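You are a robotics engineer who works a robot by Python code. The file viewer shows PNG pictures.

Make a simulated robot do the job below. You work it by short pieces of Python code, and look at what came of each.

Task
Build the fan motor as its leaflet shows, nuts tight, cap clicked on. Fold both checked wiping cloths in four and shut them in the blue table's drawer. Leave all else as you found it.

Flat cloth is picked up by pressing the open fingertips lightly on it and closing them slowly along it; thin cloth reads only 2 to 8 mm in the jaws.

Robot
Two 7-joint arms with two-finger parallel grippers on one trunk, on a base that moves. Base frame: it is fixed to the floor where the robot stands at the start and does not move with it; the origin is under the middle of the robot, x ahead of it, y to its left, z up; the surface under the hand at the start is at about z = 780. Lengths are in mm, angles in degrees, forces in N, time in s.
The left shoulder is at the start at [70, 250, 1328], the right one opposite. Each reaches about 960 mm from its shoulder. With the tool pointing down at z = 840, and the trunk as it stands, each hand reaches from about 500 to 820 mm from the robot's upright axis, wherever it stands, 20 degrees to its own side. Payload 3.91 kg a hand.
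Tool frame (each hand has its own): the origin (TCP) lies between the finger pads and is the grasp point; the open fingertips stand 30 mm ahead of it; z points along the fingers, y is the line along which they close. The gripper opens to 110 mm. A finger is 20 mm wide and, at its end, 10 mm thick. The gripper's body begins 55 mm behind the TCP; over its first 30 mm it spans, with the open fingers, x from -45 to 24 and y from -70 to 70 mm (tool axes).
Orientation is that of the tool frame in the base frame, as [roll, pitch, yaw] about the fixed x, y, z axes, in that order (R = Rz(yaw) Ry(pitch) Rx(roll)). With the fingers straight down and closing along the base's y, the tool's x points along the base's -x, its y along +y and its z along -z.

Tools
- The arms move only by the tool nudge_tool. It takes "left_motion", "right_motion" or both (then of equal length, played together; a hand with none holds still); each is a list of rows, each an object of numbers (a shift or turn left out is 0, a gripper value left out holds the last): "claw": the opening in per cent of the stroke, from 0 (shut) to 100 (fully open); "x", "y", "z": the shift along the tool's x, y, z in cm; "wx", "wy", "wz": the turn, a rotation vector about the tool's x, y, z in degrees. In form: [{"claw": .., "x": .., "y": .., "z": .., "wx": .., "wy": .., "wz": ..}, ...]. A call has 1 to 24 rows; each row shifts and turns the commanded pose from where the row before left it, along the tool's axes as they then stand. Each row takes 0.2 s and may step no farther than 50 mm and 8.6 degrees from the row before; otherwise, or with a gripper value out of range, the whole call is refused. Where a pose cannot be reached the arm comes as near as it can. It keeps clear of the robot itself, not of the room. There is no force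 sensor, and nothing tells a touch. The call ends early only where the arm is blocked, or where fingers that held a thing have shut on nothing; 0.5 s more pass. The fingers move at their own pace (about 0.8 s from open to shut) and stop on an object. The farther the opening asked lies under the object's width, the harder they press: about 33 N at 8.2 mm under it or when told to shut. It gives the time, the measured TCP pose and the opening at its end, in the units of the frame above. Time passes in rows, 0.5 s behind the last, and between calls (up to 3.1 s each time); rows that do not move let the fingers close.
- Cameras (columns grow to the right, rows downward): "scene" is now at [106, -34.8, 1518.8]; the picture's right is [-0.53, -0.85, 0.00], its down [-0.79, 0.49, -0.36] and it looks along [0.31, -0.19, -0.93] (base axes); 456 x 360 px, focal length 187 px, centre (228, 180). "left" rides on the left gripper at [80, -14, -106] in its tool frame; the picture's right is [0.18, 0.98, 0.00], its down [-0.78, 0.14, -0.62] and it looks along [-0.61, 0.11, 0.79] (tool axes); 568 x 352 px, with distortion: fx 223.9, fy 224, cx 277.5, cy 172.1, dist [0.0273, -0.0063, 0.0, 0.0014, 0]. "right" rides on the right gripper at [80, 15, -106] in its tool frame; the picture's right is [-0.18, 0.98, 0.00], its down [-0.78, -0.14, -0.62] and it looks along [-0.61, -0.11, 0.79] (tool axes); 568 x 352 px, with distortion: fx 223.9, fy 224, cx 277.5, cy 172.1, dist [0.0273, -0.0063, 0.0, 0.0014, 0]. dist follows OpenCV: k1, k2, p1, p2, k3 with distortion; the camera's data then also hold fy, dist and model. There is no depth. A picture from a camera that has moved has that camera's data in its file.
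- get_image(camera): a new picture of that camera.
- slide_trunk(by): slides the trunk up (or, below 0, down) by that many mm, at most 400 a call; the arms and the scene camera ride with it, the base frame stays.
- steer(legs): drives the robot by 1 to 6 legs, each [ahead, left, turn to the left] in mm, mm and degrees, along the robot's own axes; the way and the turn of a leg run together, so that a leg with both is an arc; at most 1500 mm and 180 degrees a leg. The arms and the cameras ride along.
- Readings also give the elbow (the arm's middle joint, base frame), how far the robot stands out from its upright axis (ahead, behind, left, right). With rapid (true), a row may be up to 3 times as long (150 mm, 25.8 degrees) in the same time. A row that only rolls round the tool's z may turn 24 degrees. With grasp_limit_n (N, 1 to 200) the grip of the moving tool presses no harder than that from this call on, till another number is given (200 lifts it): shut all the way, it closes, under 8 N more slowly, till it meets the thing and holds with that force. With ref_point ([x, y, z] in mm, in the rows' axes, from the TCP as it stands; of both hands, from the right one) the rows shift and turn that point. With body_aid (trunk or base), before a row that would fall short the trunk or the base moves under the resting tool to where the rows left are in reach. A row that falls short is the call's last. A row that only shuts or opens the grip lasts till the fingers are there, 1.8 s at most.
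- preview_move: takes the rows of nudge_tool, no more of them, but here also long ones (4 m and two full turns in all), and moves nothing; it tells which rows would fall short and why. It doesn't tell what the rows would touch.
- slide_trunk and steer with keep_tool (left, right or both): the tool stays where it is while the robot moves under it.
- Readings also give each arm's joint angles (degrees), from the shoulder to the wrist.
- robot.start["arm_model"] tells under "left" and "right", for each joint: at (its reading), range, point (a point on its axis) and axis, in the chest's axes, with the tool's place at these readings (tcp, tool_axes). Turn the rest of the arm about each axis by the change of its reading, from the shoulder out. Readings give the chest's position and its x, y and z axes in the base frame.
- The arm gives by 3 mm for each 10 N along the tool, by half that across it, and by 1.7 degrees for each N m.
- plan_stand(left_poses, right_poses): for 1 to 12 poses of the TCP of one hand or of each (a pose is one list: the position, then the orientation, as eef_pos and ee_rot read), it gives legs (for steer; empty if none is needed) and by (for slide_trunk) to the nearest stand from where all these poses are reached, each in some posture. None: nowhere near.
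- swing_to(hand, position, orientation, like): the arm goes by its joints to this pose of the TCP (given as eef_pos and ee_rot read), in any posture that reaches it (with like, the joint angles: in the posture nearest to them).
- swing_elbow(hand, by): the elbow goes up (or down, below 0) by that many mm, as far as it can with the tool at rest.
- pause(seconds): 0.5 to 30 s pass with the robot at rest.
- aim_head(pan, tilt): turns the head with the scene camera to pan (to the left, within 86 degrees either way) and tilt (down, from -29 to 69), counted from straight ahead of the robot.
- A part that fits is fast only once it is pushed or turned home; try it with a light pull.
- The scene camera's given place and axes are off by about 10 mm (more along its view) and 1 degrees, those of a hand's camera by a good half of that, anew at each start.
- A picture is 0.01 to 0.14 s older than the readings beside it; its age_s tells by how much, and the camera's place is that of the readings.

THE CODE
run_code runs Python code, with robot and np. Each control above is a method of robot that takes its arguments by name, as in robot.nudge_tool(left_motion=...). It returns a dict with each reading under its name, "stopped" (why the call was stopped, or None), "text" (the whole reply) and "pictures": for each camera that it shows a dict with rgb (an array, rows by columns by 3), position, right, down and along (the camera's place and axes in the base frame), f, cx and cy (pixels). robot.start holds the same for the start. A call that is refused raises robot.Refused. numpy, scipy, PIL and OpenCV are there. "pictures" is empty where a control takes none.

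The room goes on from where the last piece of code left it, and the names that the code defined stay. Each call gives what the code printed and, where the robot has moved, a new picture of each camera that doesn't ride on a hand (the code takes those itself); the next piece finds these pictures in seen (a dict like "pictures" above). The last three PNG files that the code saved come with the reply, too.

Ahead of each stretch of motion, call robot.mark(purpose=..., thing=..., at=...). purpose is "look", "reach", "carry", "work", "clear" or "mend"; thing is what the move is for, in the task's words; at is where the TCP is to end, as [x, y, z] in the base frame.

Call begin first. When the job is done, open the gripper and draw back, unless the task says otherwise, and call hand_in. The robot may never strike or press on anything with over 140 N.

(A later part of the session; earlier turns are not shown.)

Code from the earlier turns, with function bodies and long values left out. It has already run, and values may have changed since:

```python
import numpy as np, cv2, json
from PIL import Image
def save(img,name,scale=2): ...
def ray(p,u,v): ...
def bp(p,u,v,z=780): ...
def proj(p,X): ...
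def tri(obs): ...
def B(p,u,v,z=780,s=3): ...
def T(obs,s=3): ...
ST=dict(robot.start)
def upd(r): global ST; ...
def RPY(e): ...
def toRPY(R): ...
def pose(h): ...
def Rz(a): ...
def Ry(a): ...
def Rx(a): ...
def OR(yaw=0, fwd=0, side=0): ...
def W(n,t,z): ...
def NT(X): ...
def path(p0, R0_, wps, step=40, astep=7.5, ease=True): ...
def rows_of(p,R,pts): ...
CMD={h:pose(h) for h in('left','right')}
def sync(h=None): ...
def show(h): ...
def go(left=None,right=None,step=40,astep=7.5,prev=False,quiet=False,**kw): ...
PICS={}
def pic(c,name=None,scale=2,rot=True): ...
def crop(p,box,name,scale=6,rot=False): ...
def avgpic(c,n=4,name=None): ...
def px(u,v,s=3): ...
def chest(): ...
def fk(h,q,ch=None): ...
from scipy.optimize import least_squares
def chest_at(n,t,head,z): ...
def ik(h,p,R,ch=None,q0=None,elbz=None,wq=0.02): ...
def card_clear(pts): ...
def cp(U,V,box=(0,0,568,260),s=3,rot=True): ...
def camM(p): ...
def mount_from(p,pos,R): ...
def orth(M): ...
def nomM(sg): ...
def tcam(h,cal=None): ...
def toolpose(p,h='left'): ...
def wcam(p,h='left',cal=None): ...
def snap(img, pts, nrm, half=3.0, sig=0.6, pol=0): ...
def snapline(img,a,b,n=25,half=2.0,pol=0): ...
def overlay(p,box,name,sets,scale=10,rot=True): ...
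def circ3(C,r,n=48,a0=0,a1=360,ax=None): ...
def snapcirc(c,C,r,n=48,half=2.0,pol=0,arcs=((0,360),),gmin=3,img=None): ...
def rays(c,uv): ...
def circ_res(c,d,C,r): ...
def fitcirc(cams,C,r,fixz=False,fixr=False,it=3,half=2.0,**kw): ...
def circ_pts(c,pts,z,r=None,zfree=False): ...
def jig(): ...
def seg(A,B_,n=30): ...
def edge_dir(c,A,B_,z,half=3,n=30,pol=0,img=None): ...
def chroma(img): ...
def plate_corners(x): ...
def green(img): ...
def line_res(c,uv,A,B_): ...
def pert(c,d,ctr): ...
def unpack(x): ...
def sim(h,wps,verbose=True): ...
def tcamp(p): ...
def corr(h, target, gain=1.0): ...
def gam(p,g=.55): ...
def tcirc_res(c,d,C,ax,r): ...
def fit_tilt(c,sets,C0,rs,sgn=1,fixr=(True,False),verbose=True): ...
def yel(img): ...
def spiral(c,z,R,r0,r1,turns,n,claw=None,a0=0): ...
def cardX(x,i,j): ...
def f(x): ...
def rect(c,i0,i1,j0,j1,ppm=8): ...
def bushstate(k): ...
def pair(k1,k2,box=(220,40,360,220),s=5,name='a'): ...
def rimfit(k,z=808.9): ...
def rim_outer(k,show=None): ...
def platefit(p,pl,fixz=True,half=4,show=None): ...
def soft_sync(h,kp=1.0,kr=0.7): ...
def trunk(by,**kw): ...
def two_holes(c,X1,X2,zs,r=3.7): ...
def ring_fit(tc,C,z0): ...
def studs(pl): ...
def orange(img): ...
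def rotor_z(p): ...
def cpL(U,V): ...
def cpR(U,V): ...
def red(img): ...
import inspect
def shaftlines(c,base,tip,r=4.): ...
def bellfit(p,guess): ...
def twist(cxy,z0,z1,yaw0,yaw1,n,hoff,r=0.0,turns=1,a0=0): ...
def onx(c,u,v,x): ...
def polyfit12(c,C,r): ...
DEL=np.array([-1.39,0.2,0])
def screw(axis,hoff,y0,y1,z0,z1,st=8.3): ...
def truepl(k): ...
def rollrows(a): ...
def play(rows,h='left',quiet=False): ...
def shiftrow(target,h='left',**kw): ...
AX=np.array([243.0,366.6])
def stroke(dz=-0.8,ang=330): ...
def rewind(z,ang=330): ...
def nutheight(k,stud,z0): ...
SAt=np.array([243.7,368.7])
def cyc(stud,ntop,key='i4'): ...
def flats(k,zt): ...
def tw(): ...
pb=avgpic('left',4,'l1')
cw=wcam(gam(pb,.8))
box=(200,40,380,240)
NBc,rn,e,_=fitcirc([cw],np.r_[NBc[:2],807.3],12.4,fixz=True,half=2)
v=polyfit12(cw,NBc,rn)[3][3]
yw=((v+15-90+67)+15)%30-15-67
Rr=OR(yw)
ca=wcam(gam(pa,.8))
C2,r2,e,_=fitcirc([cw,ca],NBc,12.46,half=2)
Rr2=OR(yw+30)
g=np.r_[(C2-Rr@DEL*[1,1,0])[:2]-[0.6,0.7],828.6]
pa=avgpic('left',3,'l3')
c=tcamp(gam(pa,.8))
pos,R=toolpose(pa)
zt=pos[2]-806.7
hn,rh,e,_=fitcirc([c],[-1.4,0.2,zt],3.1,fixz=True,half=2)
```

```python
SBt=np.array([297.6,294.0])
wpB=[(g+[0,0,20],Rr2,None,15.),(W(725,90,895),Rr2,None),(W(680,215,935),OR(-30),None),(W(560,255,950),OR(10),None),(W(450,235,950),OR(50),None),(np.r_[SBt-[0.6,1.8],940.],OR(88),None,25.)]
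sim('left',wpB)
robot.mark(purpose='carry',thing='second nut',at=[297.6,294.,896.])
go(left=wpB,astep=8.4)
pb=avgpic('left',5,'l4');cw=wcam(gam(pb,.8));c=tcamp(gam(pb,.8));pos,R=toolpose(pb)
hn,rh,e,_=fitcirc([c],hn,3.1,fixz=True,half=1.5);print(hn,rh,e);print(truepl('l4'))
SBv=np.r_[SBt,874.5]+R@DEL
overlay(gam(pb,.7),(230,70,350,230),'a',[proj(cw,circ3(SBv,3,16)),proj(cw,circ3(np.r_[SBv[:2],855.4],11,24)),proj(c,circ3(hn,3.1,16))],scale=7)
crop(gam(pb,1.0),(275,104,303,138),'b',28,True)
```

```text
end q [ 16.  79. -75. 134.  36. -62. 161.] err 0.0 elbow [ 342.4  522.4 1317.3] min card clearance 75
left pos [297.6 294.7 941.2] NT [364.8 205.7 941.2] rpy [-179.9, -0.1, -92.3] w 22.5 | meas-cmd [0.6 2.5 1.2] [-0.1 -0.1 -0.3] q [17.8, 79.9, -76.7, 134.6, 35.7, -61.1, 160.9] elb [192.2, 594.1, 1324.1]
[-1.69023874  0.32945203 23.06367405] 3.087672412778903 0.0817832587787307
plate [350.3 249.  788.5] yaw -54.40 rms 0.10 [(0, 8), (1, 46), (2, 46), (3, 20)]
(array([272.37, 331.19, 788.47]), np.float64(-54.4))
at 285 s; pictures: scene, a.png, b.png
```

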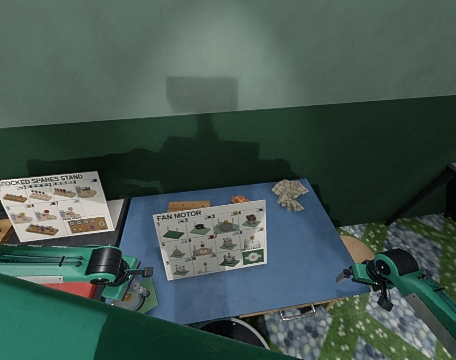

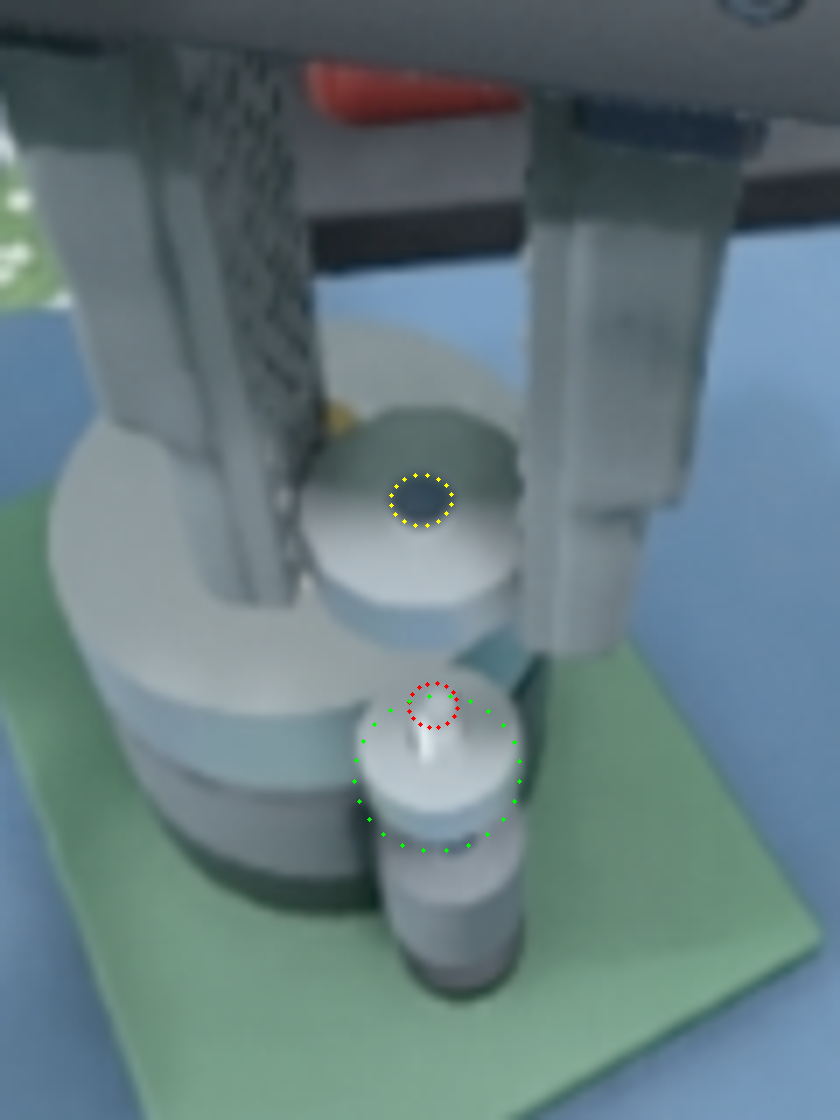

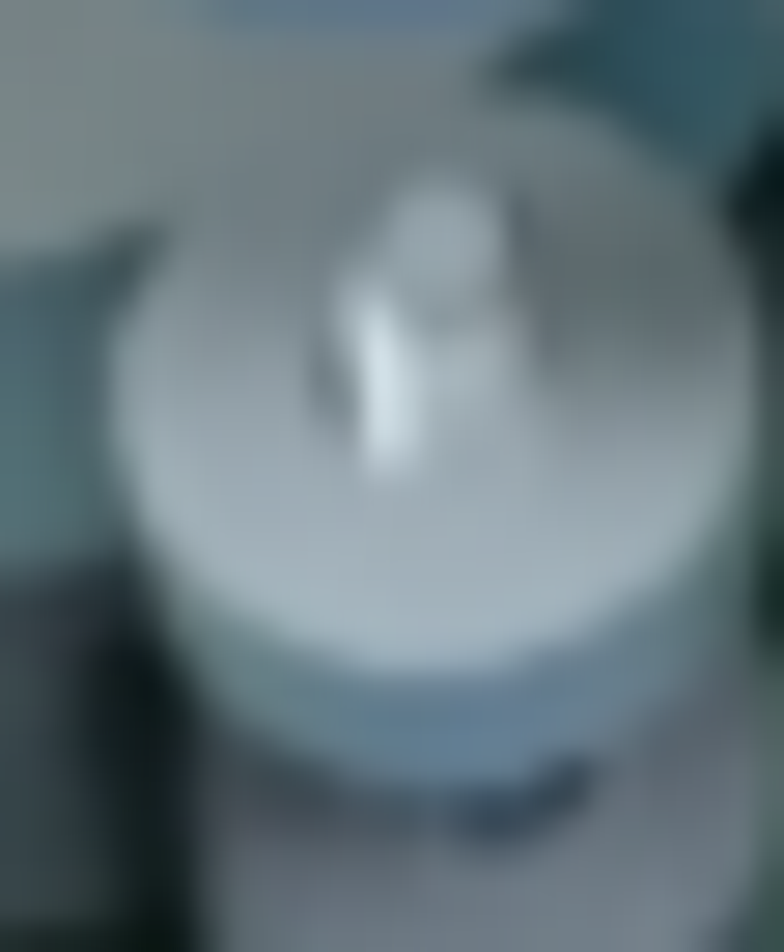

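```python
bx=(275,104,303,138)
tipq=cp(440,243,bx,28);earq=cp(435,385,bx,28)
print('stud tip',bp(cw,*tipq,874.5),'expected',SBv)
St=bp(cw,*tipq,874.5)
for z in(855.4,860,863,866): print('ear',z,fitcirc([cw],bp(cw,*earq,z),10.6,fixz=True,half=1.5,arcs=((150,400),))[:3])
def tiltfit(ks,C0):
    cams=[]
    for k in ks:
        p=PICS[k];c_=wcam(gam(p,.8));R_=toolpose(p)[1];c_['position']=c_['position']-R_@DEL;cams.append(c_)
    return cams
cams=tiltfit(['l0','l4','g15','jj2'],None)
for i,(k,c_) in enumerate(zip(['l0','l4'],cams)):
    Cb_=np.array([271.9,330.6,855.4])
    overlay(gam(PICS[k],.7),((190,30,330,180),(260,70,370,200))[i],'ab'[i],[proj(c_,circ3(Cb_,37.2,72)),proj(c_,circ3(Cb_-[0,0,20],37.2,72)),proj(c_,circ3(Cb_+[0,0,10],11.4,24)),proj(c_,circ3([271.4,330.3,909.6],4,12))],scale=7)
```

```text
stud tip [298.15074593 295.5666044  874.5       ] expected [297.45536081 295.39684558 874.49861471]
ear 855.4 (array([296.82413249, 300.53438742, 855.4       ]), np.float64(10.924430031665686), 0.34695678763506577)
ear 860 (array([297.30694963, 298.36765477, 860.        ]), np.float64(10.659536373715106), 0.3600104306407461)
ear 863 (array([297.61681173, 296.96983253, 863.        ]), np.float64(10.492469271739232), 0.35586826175982267)
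ear 866 (array([297.93317712, 295.57515992, 866.        ]), np.float64(10.330538877610046), 0.3487077776608415)
at 285 s; pictures: a.png, b.png
```

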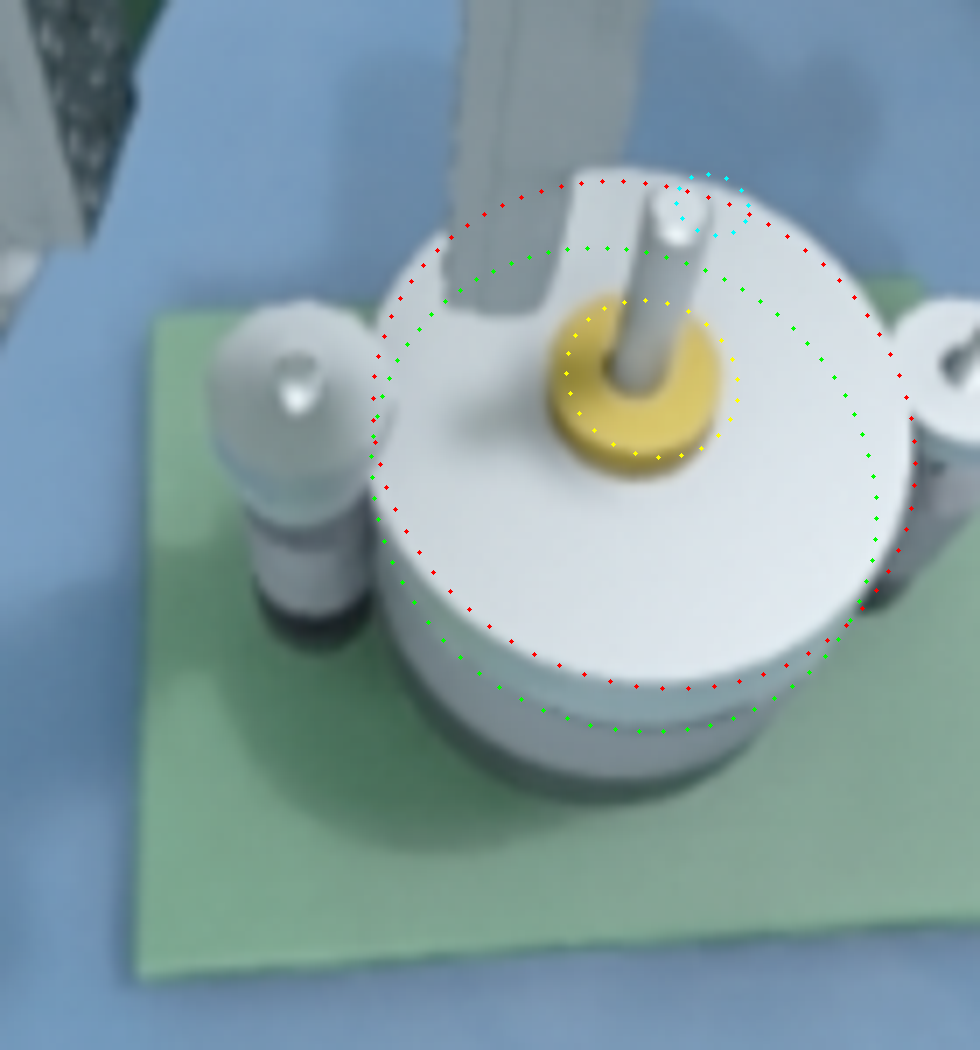

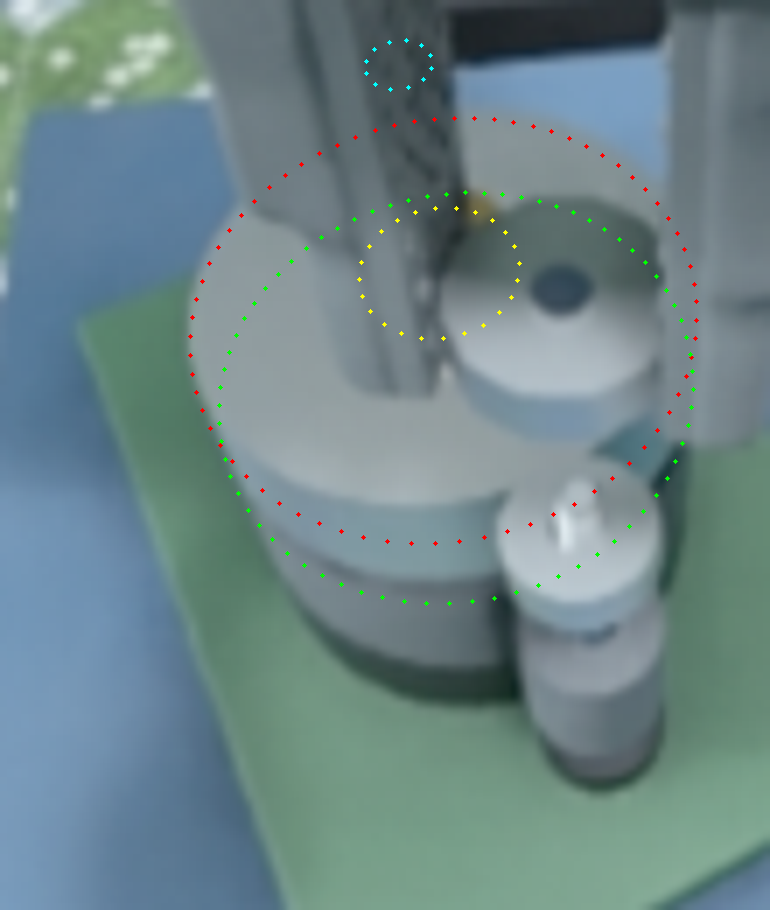

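```python
bore=pos+R@(hn+[0,0,13.5]);print('bore',bore,'stud',St)
Rn=OR(88)
xy=CMD['left'][0][:2]+(St-bore)[:2]
go(left=[(np.r_[xy,913.5],Rn,None,12.)])
pb=avgpic('left',3,'l5');pos,R=toolpose(pb);bore=pos+R@(hn+[0,0,13.5]);print('bore',bore,truepl('l5'))
```

```text
bore [297.41750791 296.59947039 904.34909094] stud [298.15074593 295.5666044  874.5       ]
left pos [298.4 293.2 914.5] NT [365.2 204.1 914.5] rpy [-179.9, -0.1, -92.3] w 22.5 | meas-cmd [0.7 2.  1. ] [-0.1 -0.1 -0.3] q [16.5, 77.0, -77.1, 130.9, 33.9, -59.9, 160.9] elb [195.1, 588.9, 1305.2]
plate [350.3 249.  788.5] yaw -54.40 rms 0.11 [(0, 7), (1, 46), (2, 46), (3, 18)]
bore [298.52319478 295.2108448  878.0630628 ] (array([272.38, 331.18, 788.47]), np.float64(-54.4))
at 286 s; pictures: scene
```

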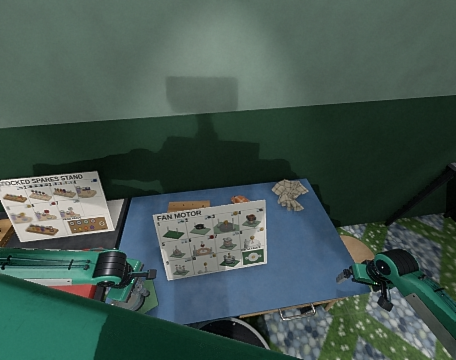

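```python
xy=xy+[-0.3,0.3]
for z in(907.,902.,898.):
    go(left=[(np.r_[xy,z],Rn,None,2.5)])
    if pose('left')[0][2]-z>2.0: break
pb=avgpic('left',3,'l6')
pair('l5','l6',(260,85,350,185),5)
```

```text
left pos [298.2 294.3 908.7] NT [365.3 205.2 908.7] rpy [-180.0, -0.1, -92.2] w 22.5 | meas-cmd [0.8 2.8 1.7] [-0.1  0.  -0.2] q [16.1, 76.5, -77.3, 130.0, 33.5, -59.4, 160.9] elb [195.2, 588.0, 1301.0]
left pos [298.7 294.5 903.4] NT [365.8 205.2 903.4] rpy [-180.0, -0.1, -92.3] w 22.5 | meas-cmd [1.3 3.  1.4] [-0.1  0.  -0.3] q [15.9, 76.0, -77.3, 129.2, 33.2, -59.1, 160.7] elb [195.0, 587.1, 1298.0]
left pos [298.5 294.2 899.2] NT [365.6 205.  899.2] rpy [-179.9, -0.1, -92.3] w 22.5 | meas-cmd [1.1 2.7 1.2] [-0.1 -0.1 -0.3] q [15.7, 75.6, -77.4, 128.6, 32.9, -58.9, 160.8] elb [196.0, 586.2, 1295.0]
at 288 s; pictures: scene, a.png
```

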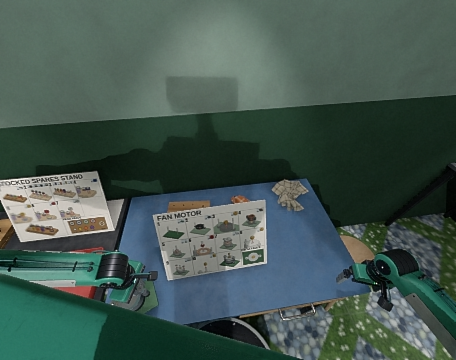

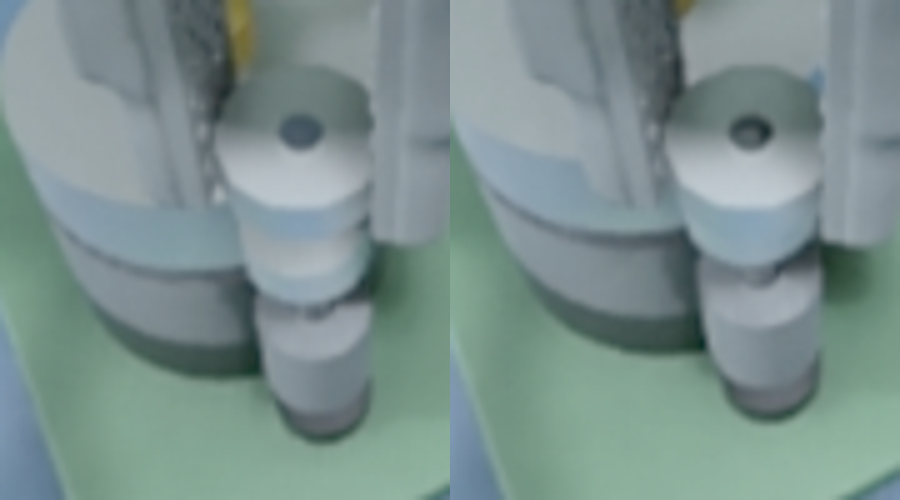

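```python
xy=xy+[-0.2,0.2]
for z in(895.5,893.):
    go(left=[(np.r_[xy,z],Rn,None,2.5)])
    pb=avgpic('left',3,'l7' if z>894 else 'l8')
    if pose('left')[0][2]-z>4.0: break
pair('l6','l8' if z<894 else 'l7',(260,85,350,185),5)
```

```text
left pos [298.5 294.1 898.9] NT [365.5 204.9 898.9] rpy [-179.9, -0.1, -92.3] w 22.5 | meas-cmd [1.3 2.4 3.4] [-0.1 -0.1 -0.3] q [15.7, 75.5, -77.4, 128.5, 32.8, -58.8, 160.8] elb [196.0, 586.2, 1295.0]
left pos [298.6 294.1 898.7] NT [365.6 204.9 898.7] rpy [-179.8, -0.1, -92.3] w 22.5 | meas-cmd [1.4 2.4 5.7] [-0.1 -0.2 -0.3] q [15.6, 75.5, -77.3, 128.4, 32.8, -58.7, 160.8] elb [196.0, 586.2, 1295.0]
at 289 s; pictures: scene, a.png
```

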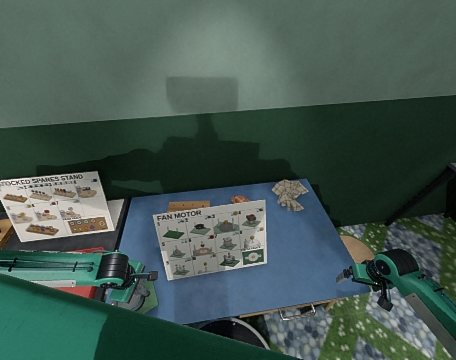

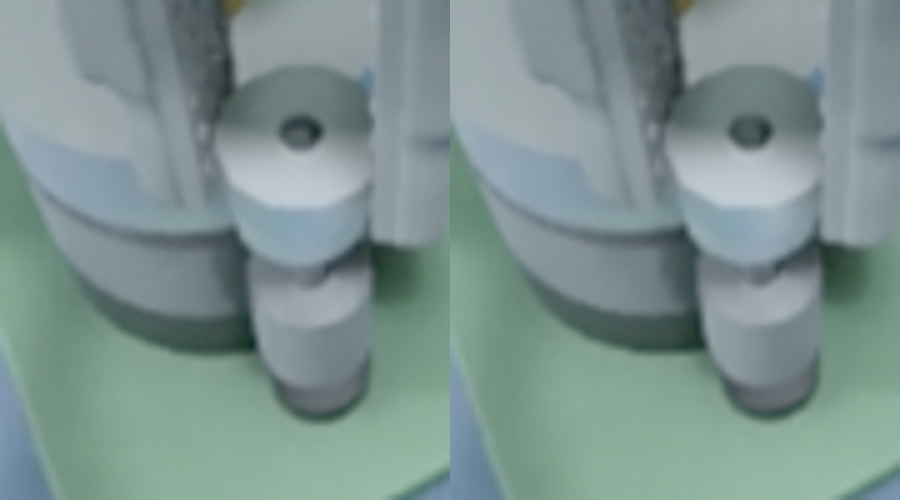

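```python
go(left=[(np.r_[xy,897.6],Rn,None)])
def tc(k):
    p=PICS[k];c_=wcam(gam(p,.8));c_['position']=c_['position']-toolpose(p)[1]@DEL;return c_
tiles=[]
Cb_=np.array([271.9,330.6,855.4])
for k in('h6','i0','i3','i4','j3','jj2'):
    c_=tc(k);p=PICS[k];box=(190,30,330,180);s=3
    im=np.array(Image.fromarray(gam(p,.8)['rgb']).crop(box).resize((140*s,150*s),Image.BICUBIC))
    for P3,col in((circ3(Cb_,37.2,60),(255,0,0)),(circ3(Cb_+[0,0,10],11.4,20),(0,0,255)),(circ3([271.4,330.3,909.6],4,12),(0,255,0))):
        for u,v in proj(c_,P3): cv2.circle(im,(int((u-box[0]+.5)*s),int((v-box[1]+.5)*s)),1,col,-1)
    tiles.append(im[::-1,::-1])
Image.fromarray(np.vstack([np.hstack(tiles[:3]),np.hstack(tiles[3:])])).save('a.png')
```

```text
left pos [298.7 294.1 898.8] NT [365.7 204.9 898.8] rpy [-180.0, -0.1, -92.3] w 22.2 | meas-cmd [1.5 2.4 1.2] [-0.1  0.  -0.3] q [15.6, 75.5, -77.3, 128.6, 33.0, -58.9, 160.7] elb [195.8, 586.1, 1294.2]
at 290 s; pictures: scene, a.png
```

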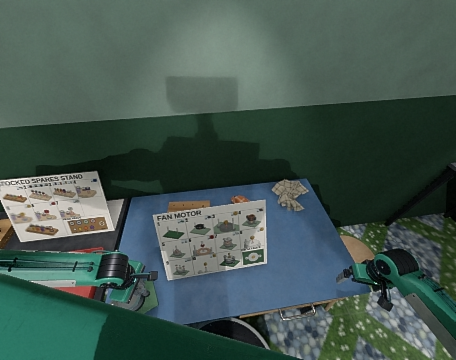

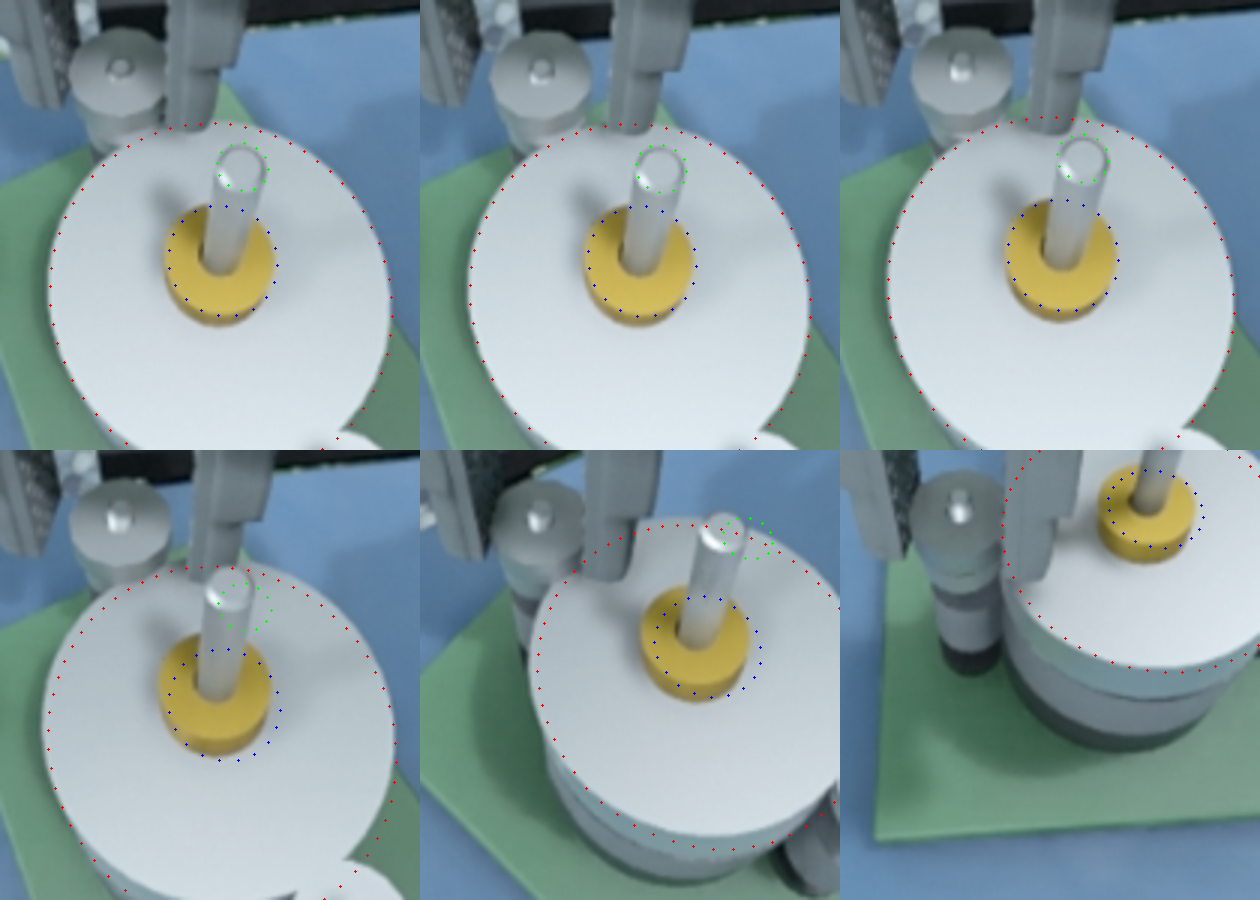

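```python
def axis_of(x): 
    a=np.array([x[3],x[4],1.]);return a/np.linalg.norm(a)
def fit5(ks,x,r=37.2,its=(3.0,2.0,1.2),gmin=4):
    cams=[tc(k) for k in ks];x=np.array(x,float)
    for hf in its:
        D=[];EE=[]
        for c_ in cams:
            q=proj(c_,circ3(x[:3],r,120,ax=axis_of(x)));t=np.roll(q,-1,0)-np.roll(q,1,0);nr=np.stack([t[:,1],-t[:,0]],1);nr/=np.linalg.norm(nr,axis=1)[:,None]
            nr*=np.sign(((q-q.mean(0))*nr).sum(1))[:,None]
            ok=(q[:,0]>5)&(q[:,0]<562)&(q[:,1]>5)&(q[:,1]<235)
            e,g=snap(c_['rgb'],q[ok],nr[ok],hf,pol=-1);EE.append(e[g>gmin]);D.append(rays(c_,e[g>gmin]))
        def f(x):
            n_=axis_of(x);o=[]
            for c_,d in zip(cams,D):
                s=((x[:3]-c_['position'])@n_)/(d@n_);P_=c_['position']+s[:,None]*d;o.append(np.linalg.norm(P_-x[:3],axis=1)-r)
            return np.concatenate(o)
        s=least_squares(f,x,loss='cauchy',f_scale=.3);x=s.x
    return x,np.median(np.abs(s.fun)),len(s.fun),EE
uAB=np.array([np.cos(np.radians(-54.3)),np.sin(np.radians(-54.3)),0])
def report(x):
    n_=axis_of(x);zz=lambda P_:x[2]-((P_[0]-x[0])*n_[0]+(P_[1]-x[1])*n_[1])/n_[2]
    print('centre',x[:3].round(1),'tilt along AB %.1f across %.1f'%(np.degrees(-n_@uAB),np.degrees(n_@np.cross([0,0,1],uAB))),'ear A %.1f ear B %.1f'%(zz(SAt),zz(SBt)))
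x,e,n,EE=fit5(['g15','h3','h6','i0','i3','f5'],[271.9,330.6,855.4,0,0]);report(x);print(e,n)
x,e,n,EE=fit5(['i4','j3','jj2','l0','l4','l5'],[271.,332,859.5,-.058,.08]);report(x);print(e,n)
xt=x
for i,k in enumerate(['l5','jj2']):
    c_=tc(k);n_=axis_of(x)
    overlay(gam(PICS[k],.8),((260,70,370,200),(190,70,330,190))[i],'ab'[i],[proj(c_,circ3(x[:3],37.2,72,ax=n_)),proj(c_,circ3(x[:3]-20*n_,37.2,72,ax=n_)),proj(c_,circ3([271.9,330.6,835.4],37.2,72))],scale=7)
```

```text
centre [271.5 331.  856. ] tilt along AB 0.0 across -0.1 ear A 856.0 ear B 856.0
0.12893709451894608 650
centre [270.3 332.6 859.2] tilt along AB 5.0 across -0.0 ear A 855.2 ear B 863.3
0.1926032808816487 474
at 290 s; pictures: a.png, b.png
```

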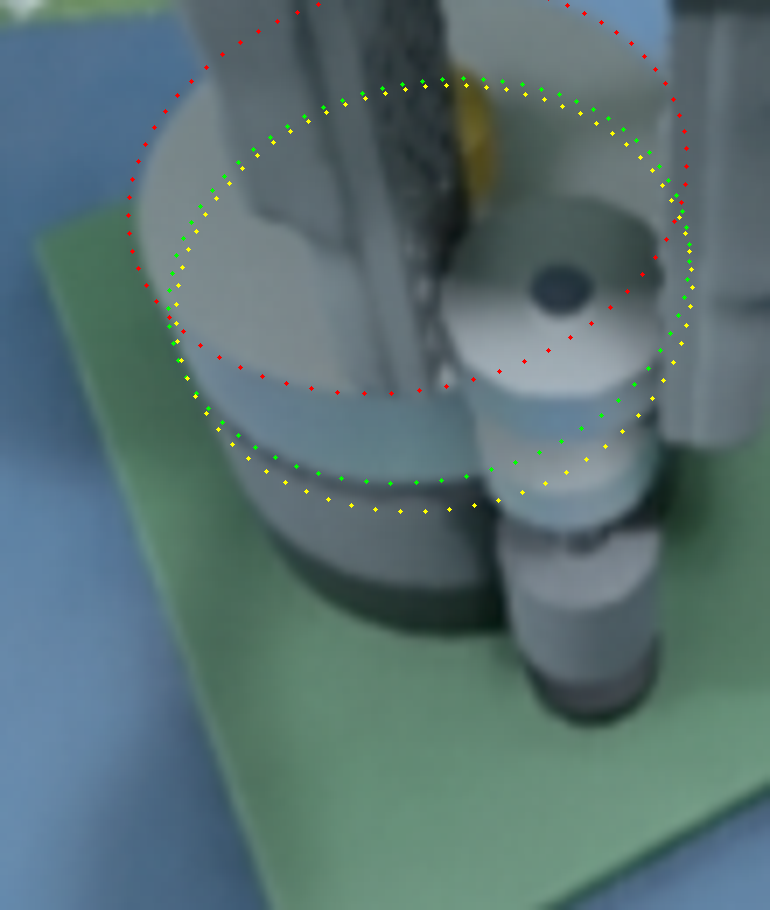

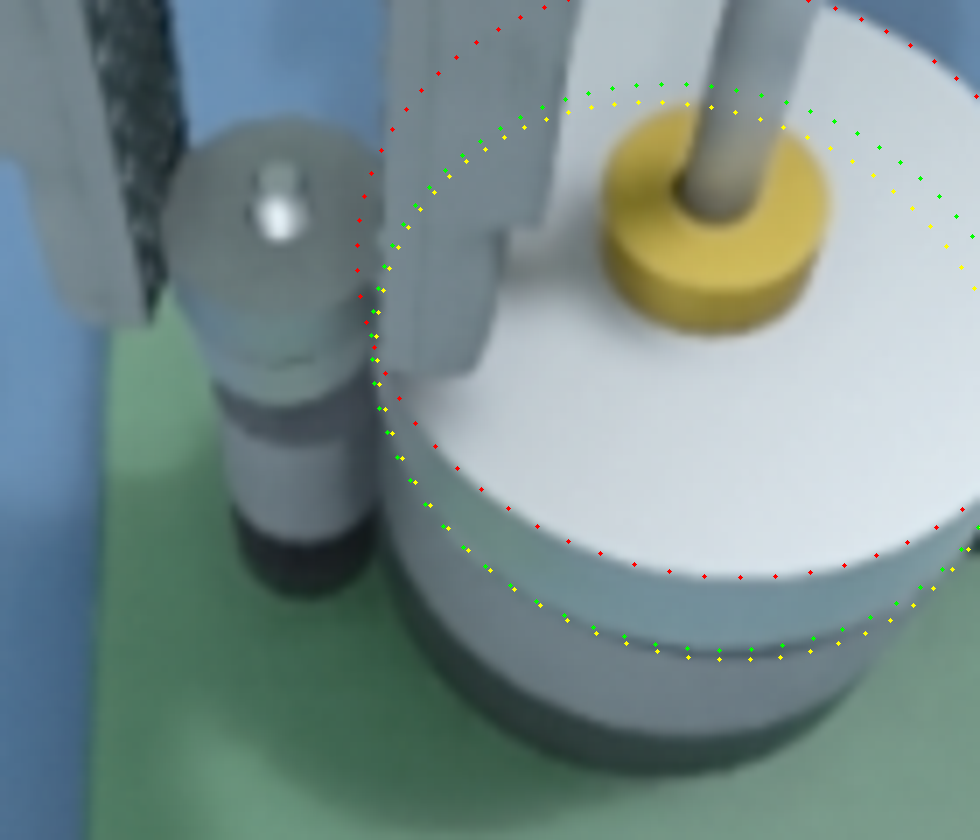

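```python
robot.mark(purpose='mend',thing='first nut',at=[243.7,368.7,893.])
BX=xy.copy()
play([{'claw':34/1.1}],quiet=True)
wp=[(np.r_[BX,912.],OR(80),None),(np.r_[BX,949.],OR(20),None),(np.r_[(BX+AX)/2,951.],OR(-60),None),(np.r_[AX,949.],OR(-140),None),(np.r_[AX,912.],OR(-205),None),(np.r_[AX,904.],OR(-227),None)]
go(left=wp,astep=8.4)
pb=avgpic('left',3,'m0');print(nutheight('m0',SAt,869.1),truepl('m0'))
crop(gam(pb,.7),(220,20,380,200),'a',5,True)
```

```text
left pos [243.6 368.4 904.7] NT [332.2 291.1 904.7] rpy [179.7, 0.0, -47.1] w 34.2 | meas-cmd [0.6 1.8 0.7] [-0.2  0.2 -0.1] q [12.8, 87.5, -84.6, 128.7, 26.8, -44.3, -152.1] elb [171.0, 605.1, 1372.0]
plate [348.  249.5 788.5] yaw -54.53 rms 0.12 [(0, 29), (1, 15), (3, 31)]
(np.float64(869.34), np.float64(12.25), 0.2, array([0.18, 0.29])) (array([270.95, 331.63, 788.46]), np.float64(-54.53))
at 300 s; pictures: scene, a.png
```

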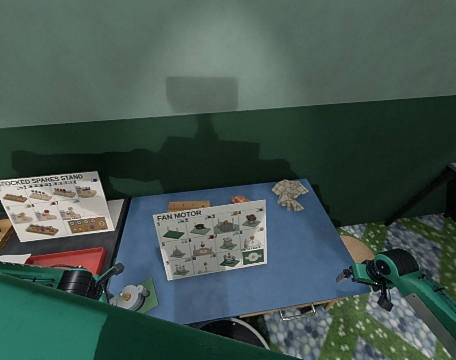

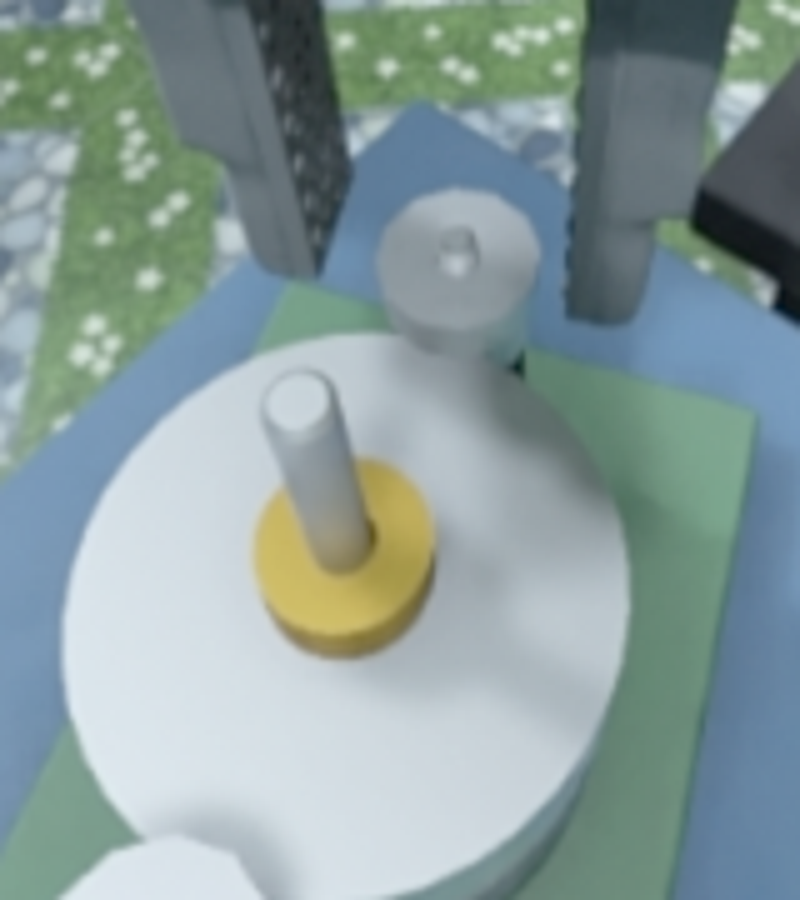

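```python
go(left=[(np.r_[AX,892.],OR(-227),None,6.)],quiet=True)
play([{'claw':0},{'z':-0.05}]+rollrows(-165))
avgpic('left',3,'m1');print(flats('m1',23.5),truepl('m1'))
play(rollrows(-150))
avgpic('left',3,'m2');print(flats('m2',23.5),truepl('m2'),nutheight('m2',SAt,870))
x,e,n,EE=fit5(['m2'],[271.5,331,856,0,0],its=(5,3,2,1.2));report(x);print(e,n)
c_=tc('m2');overlay(gam(PICS['m2'],.8),(190,20,330,190),'a',[proj(c_,circ3([271.5,331,856],37.2,72)),proj(c_,circ3([271.4,330.3,909.6],4,12))],scale=6)
crop(gam(PICS['m1'],.8),(200,70,380,200),'b',5,True)
```

```text
left pos [244.5 367.6 894.1] NT [332.8 290.1 894.1] rpy [179.9, 0.4, 118.0] w 22.2 | meas-cmd [1.5 1.  1.6] [-0.3 -0.3  0. ] q [1.7, 86.0, -73.7, 127.2, 25.8, -44.1, 12.8] elb [167.9, 604.0, 1361.3]
plate [349.2 247.7 788.5] yaw -54.42 rms 0.11 [(0, 46), (1, 46), (3, 30)]
('vertex in tool 9.4 amp 0.07', array([ 0.6,  0.1, 23.5])) (array([270.6 , 332.19, 788.46]), np.float64(-54.42))
left pos [244.1 369.2 894.1] NT [332.9 291.7 894.1] rpy [-179.8, 0.0, -92.1] w 22.2 | meas-cmd [1.1 2.6 1.6] [-0.  -0.2 -0.1] q [-8.3, 85.9, -63.3, 127.3, 26.1, -44.7, 161.7] elb [162.8, 604.0, 1359.9]
plate [349.6 249.4 788.5] yaw -54.23 rms 0.15 [(0, 22), (1, 29), (3, 19)]
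('vertex in tool 6.9 amp 0.14', array([ 0.1, -0.1, 23.5])) (array([271.51, 331.42, 788.46]), np.float64(-54.23)) (np.float64(869.84), np.float64(12.39), 0.47, array([0.82, 0.19]))
centre [271.5 331.2 855.9] tilt along AB 0.8 across -0.6 ear A 855.2 ear B 856.5
0.0528476072717865 105
at 305 s; pictures: scene, a.png, b.png
```

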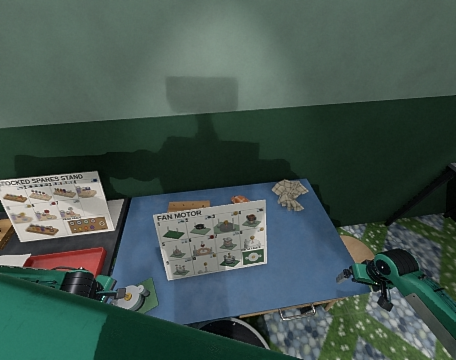

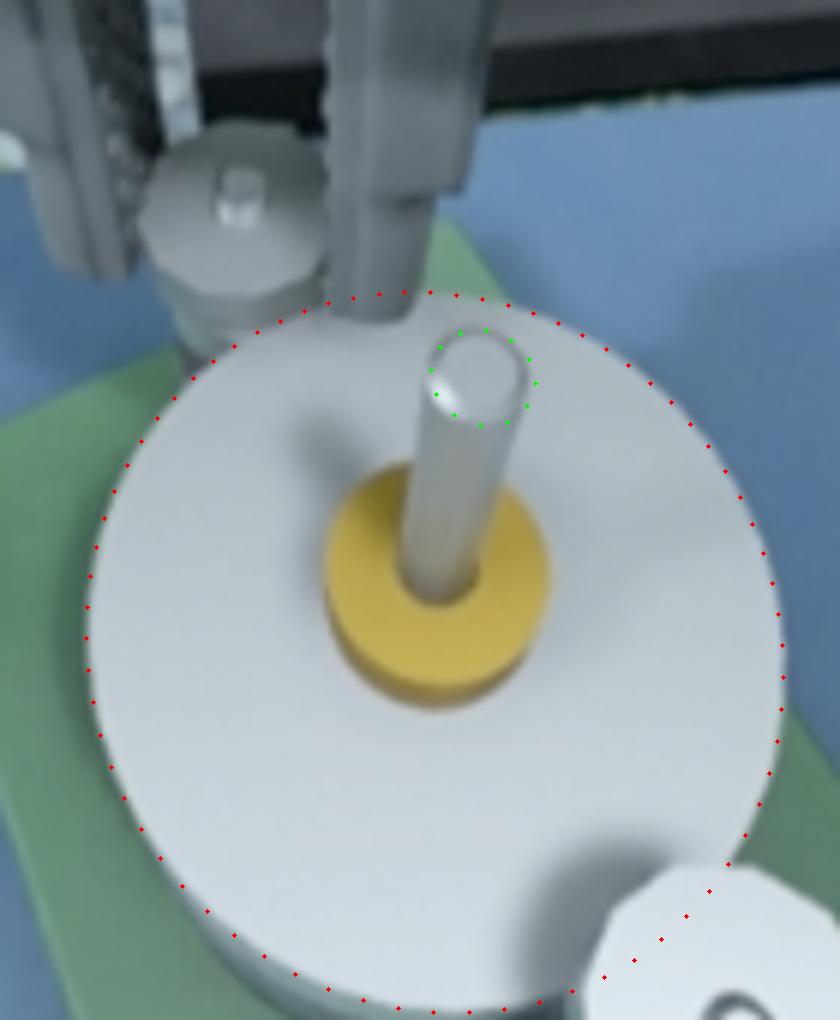

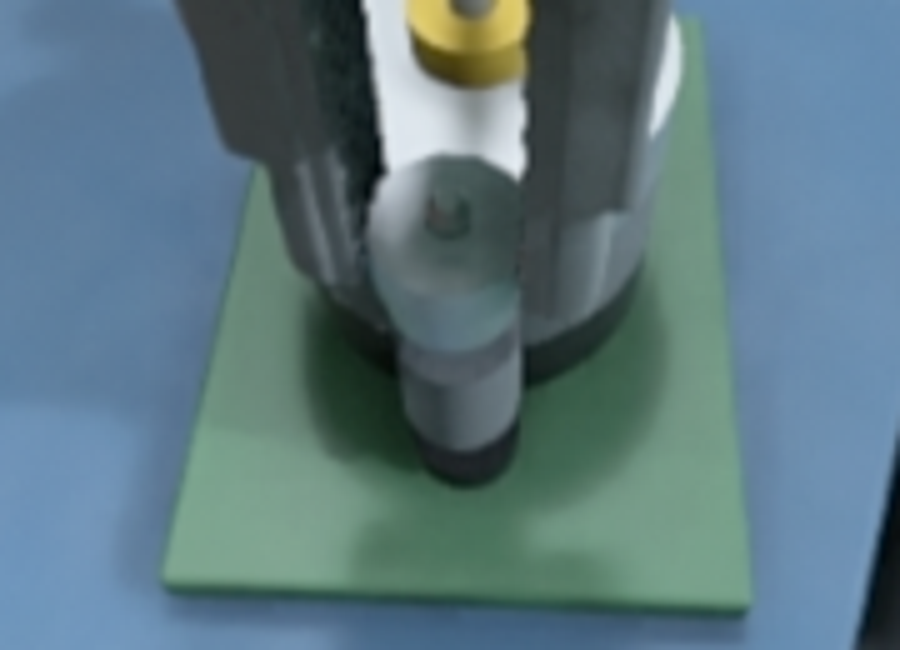

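```python
robot.mark(purpose='reach',thing='second nut',at=[298.,294.,896.])
play([{'claw':34/1.1}],quiet=True)
BX=np.array([297.6,291.9])
Rn=CMD['left'][1];print(np.degrees(np.arctan2(-Rn[1,0],-Rn[0,0])));Rn=OR(88)
wp=[(np.r_[AX,940.],Rn,None,25.),(np.r_[0.8*AX+0.2*BX,951.],Rn,None),(np.r_[0.2*AX+0.8*BX,951.],Rn,None,30.),(np.r_[BX,940.],Rn,None),(np.r_[BX,910.],Rn,None,15.)]
go(left=wp)
pb=avgpic('left',4,'m3');SBt=np.array([298.3,294.2]);print(nutheight('m3',SBt,873.4),truepl('m3'),flats('m3',37))
crop(gam(pb,.7),(240,70,370,200),'a',6,True)
```

```text
88.00000000000003
left pos [297.8 293.4 910.9] NT [364.7 204.4 910.9] rpy [-179.9, 0.1, -92.2] w 34.2 | meas-cmd [0.2 1.5 0.9] [ 0.1 -0.1 -0.2] q [4.1, 75.6, -63.7, 130.4, 33.7, -61.7, 158.0] elb [177.2, 588.0, 1291.8]
plate [350.5 248.8 788.5] yaw -54.43 rms 0.12 [(0, 7), (1, 46), (2, 46), (3, 14)]
(np.float64(872.95), np.float64(12.21), 0.24, array([0.2 , 0.04])) (array([272.56, 331.09, 788.46]), np.float64(-54.43)) ('vertex in tool 5.1 amp 0.18', array([-1.4, -0.3, 37. ]))
at 308 s; pictures: scene, a.png
```

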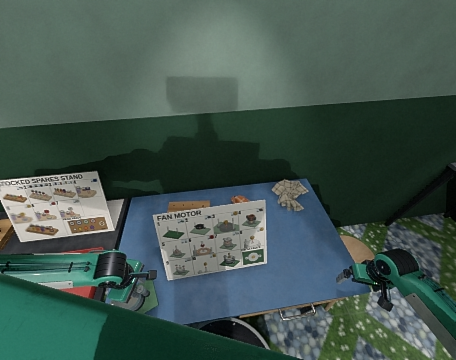

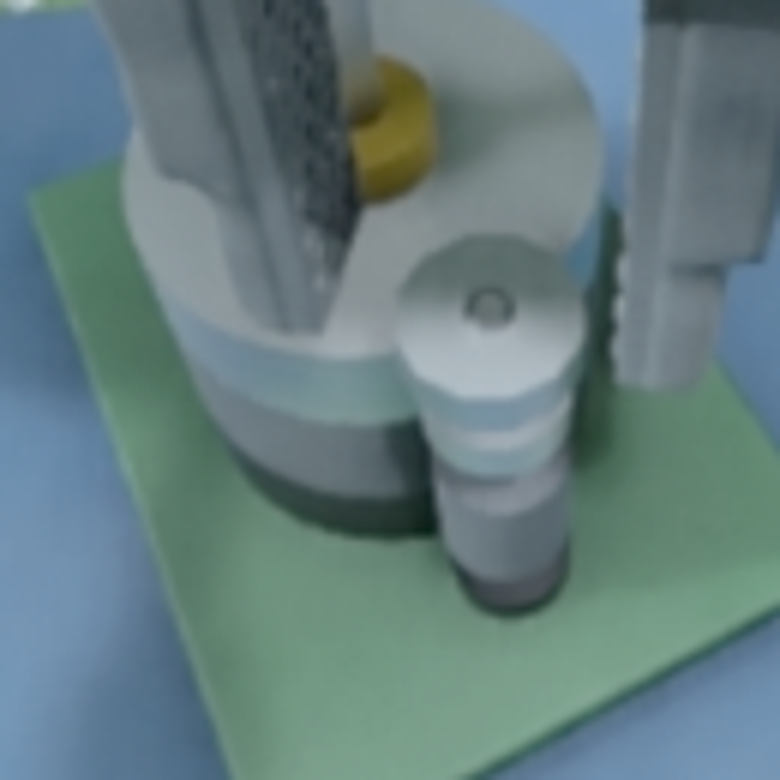

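```python
BX=BX+[0.4,0.4]
go(left=[(np.r_[BX,894.5],Rn,None,7.)],quiet=True)
robot.mark(purpose='work',thing='second nut',at=[298.,294.,892.])
def rewind(z,ang=330,XY=None):
    play([{'claw':34/1.1},shiftrow(np.r_[XY,z])]+rollrows(-ang),quiet=True)
def cycB(ntop,key,dz=-0.9):
    stroke(dz)
    avgpic('left',2,key+'e');print('  end',flats(key+'e',22.5))
    rewind(ntop-1.0+21.6,XY=BX)
    avgpic('left',3,key);h=nutheight(key,SBt,ntop-1);tp=truepl(key);print('  nut',h,'plate',tp,flats(key,22.5))
    return h[0]
nb=cycB(873.,'n1',-2.0)
nb=cycB(nb,'n2')
pair('n1','n2',(255,100,335,185),6)
```

```text
z 895.6 -> 894.8 meas-cmd [-0.4  2.   2.3] [-0.  0.  0.] w 22.2 q7 -160.9 None
  end ('vertex in tool 6.4 amp 0.08', array([-0.8, -0.1, 22.5]))
plate [350.5 248.9 788.5] yaw -54.42 rms 0.12 [(0, 6), (1, 46), (2, 46), (3, 13)]
  nut (np.float64(872.08), np.float64(12.26), 0.2, array([0.04, 0.01])) plate (array([272.54, 331.2 , 788.47]), np.float64(-54.42)) ('vertex in tool 8.1 amp 0.14', array([-0.8,  0.1, 22.5]))
z 894.5 -> 893.5 meas-cmd [-0.4  1.8  0.8] [ 0.   0.1 -0.2] w 23.5 q7 -161.5 None
  end ('vertex in tool 3.0 amp 0.07', array([-1.2,  0.1, 22.5]))
plate [350.3 248.8 788.5] yaw -54.40 rms 0.11 [(0, 6), (1, 46), (2, 46), (3, 13)]
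  nut (np.float64(871.07), np.float64(12.28), 0.24, array([-0.08, -0.02])) plate (array([272.36, 331.06, 788.47]), np.float64(-54.4)) ('vertex in tool 5.4 amp 0.14', array([-0.7,  0.2, 22.5]))
at 325 s; pictures: scene, a.png
```

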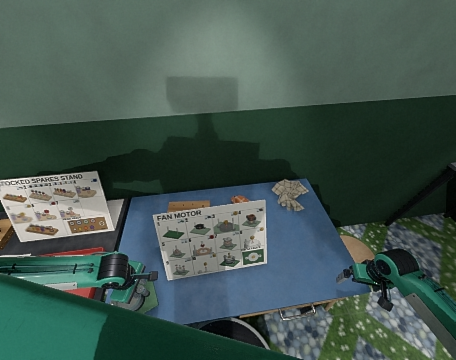

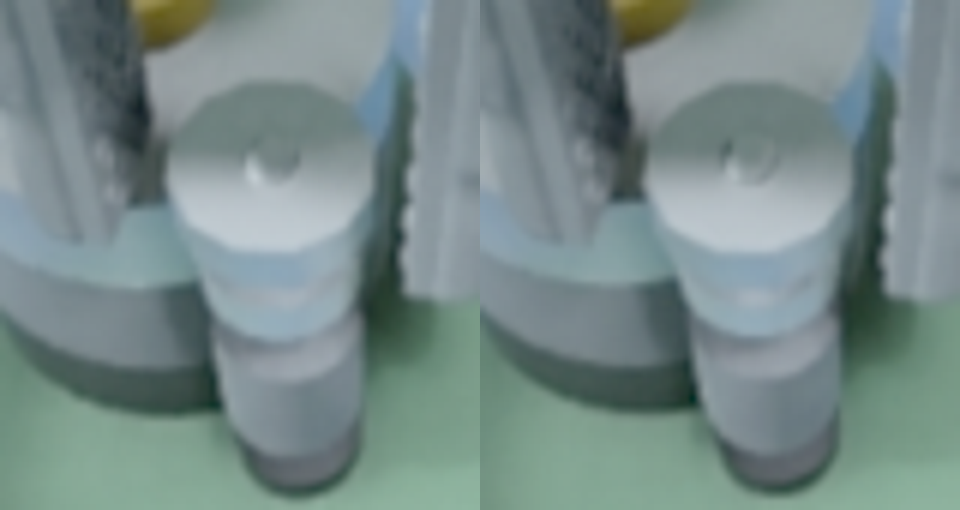

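```python
nb=cycB(nb,'n3')
nb=cycB(nb,'n4')
pair('n3','n4',(255,100,375,195),4)
x,e,n,EE=fit5(['m3','n1','n2'],[271.5,331,856,0,0]);report(x);x0B=x
x,e,n,EE=fit5(['n4'],x0B);report(x)
```

```text
z 894.3 -> 892.6 meas-cmd [-0.4  1.5  0.8] [ 0.2  0.1 -0.2] w 23.8 q7 -160.9 None
  end ('vertex in tool 6.3 amp 0.15', array([-1.5, -0. , 22.5]))
plate [350.6 248.9 788.5] yaw -54.37 rms 0.12 [(0, 7), (1, 46), (2, 46), (3, 13)]
  nut (np.float64(870.52), np.float64(12.28), 0.24, array([0.23, 0.05])) plate (array([272.64, 331.22, 788.46]), np.float64(-54.37)) ('vertex in tool 6.6 amp 0.17', array([-1.5,  0.3, 22.5]))
z 893.1 -> 892.1 meas-cmd [-0.5  1.5  1.3] [ 0.  -0.  -0.4] w 22.2 q7 -160.9 None
  end ('vertex in tool 6.3 amp 0.10', array([-1.4,  0. , 22.5]))
plate [350.4 248.7 788.5] yaw -54.43 rms 0.13 [(0, 6), (1, 46), (2, 46), (3, 14)]
  nut (np.float64(869.03), np.float64(12.22), 0.23, array([0.07, 0.02])) plate (array([272.53, 331.  , 788.47]), np.float64(-54.43)) ('vertex in tool 8.4 amp 0.13', array([-0.8, -0.2, 22.5]))
centre [272.  331.7 855.6] tilt along AB -0.2 across -0.6 ear A 855.7 ear B 855.4
centre [271.9 331.8 855.2] tilt along AB -0.3 across -0.4 ear A 855.4 ear B 854.9
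at 340 s; pictures: scene, a.png
```

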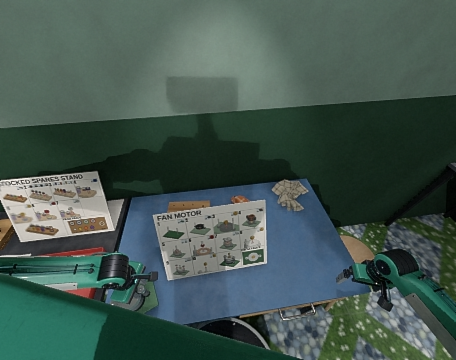

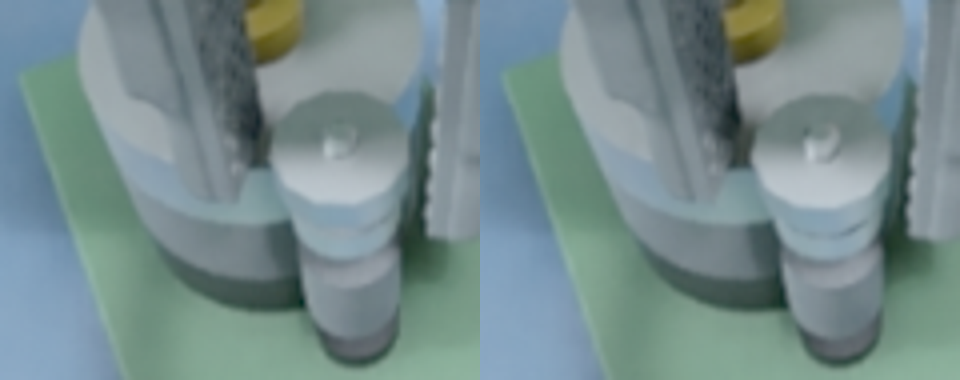

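```python
def vtx(k,zt):
    s=flats(k,zt)[0].split();return float(s[3]),float(s[5])
def tighten(prefix,zt,nmax=7,stepa=45):
    play([{'claw':0},{'z':0.07}],quiet=True);avgpic('left',4,prefix+'0');v0=vtx(prefix+'0',zt);print('start',v0)
    tot=0;slips=0
    for i in range(1,nmax+1):
        play(rollrows(stepa),quiet=True);tot+=stepa;k=prefix+str(i);avgpic('left',4,k);v=vtx(k,zt)
        d=(v[0]-v0[0]+15)%30-15;v0=v
        pos,R=toolpose(PICS[k]);q=truepl(k)
        print(tot,'vertex',v,'change %.1f'%d,tw(),q)
        slips=slips+1 if abs(d)>7 else 0
        if slips>=2 or abs(q[1]+54.4)>2: break
    return tot
tot=tighten('o',22.3)
```

```text
start (8.9, 0.13)
plate [350.1 248.7 788.5] yaw -54.36 rms 0.12 [(0, 22), (1, 46), (2, 46)]
45 vertex (11.4, 0.15) change 2.5 (array([-0., -0.,  0.]), array([0.2, 1.7, 1.8]), 23.5) (array([271.19, 331.2 , 788.46]), np.float64(-54.36))
plate [350.4 247.9 788.5] yaw -54.40 rms 0.13 [(0, 21), (1, 32), (2, 28)]
90 vertex (9.6, 0.11) change -1.8 (array([ 0.1, -0. , -0.3]), array([0.2, 1.7, 1.6]), 23.5) (array([271.18, 331.4 , 788.46]), np.float64(-54.4))
plate [350.1 247.5 788.5] yaw -54.40 rms 0.14 [(1, 31), (2, 16), (3, 15)]
135 vertex (0.2, 0.11) change -9.4 (array([ 0.07,  0.07, -0.3 ]), array([0.2, 1.7, 1.3]), 23.0) (array([271.3 , 332.02, 788.47]), np.float64(-54.4))
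plate [348.9 247.  788.5] yaw -54.52 rms 0.17 [(1, 19), (2, 22), (3, 29)]
180 vertex (-9.1, 0.17) change -9.3 (array([-0.1,  0. ,  0.5]), array([0.1, 1.5, 1.3]), 22.5) (array([271.21, 331.72, 788.46]), np.float64(-54.52))
at 345 s; pictures: scene
```

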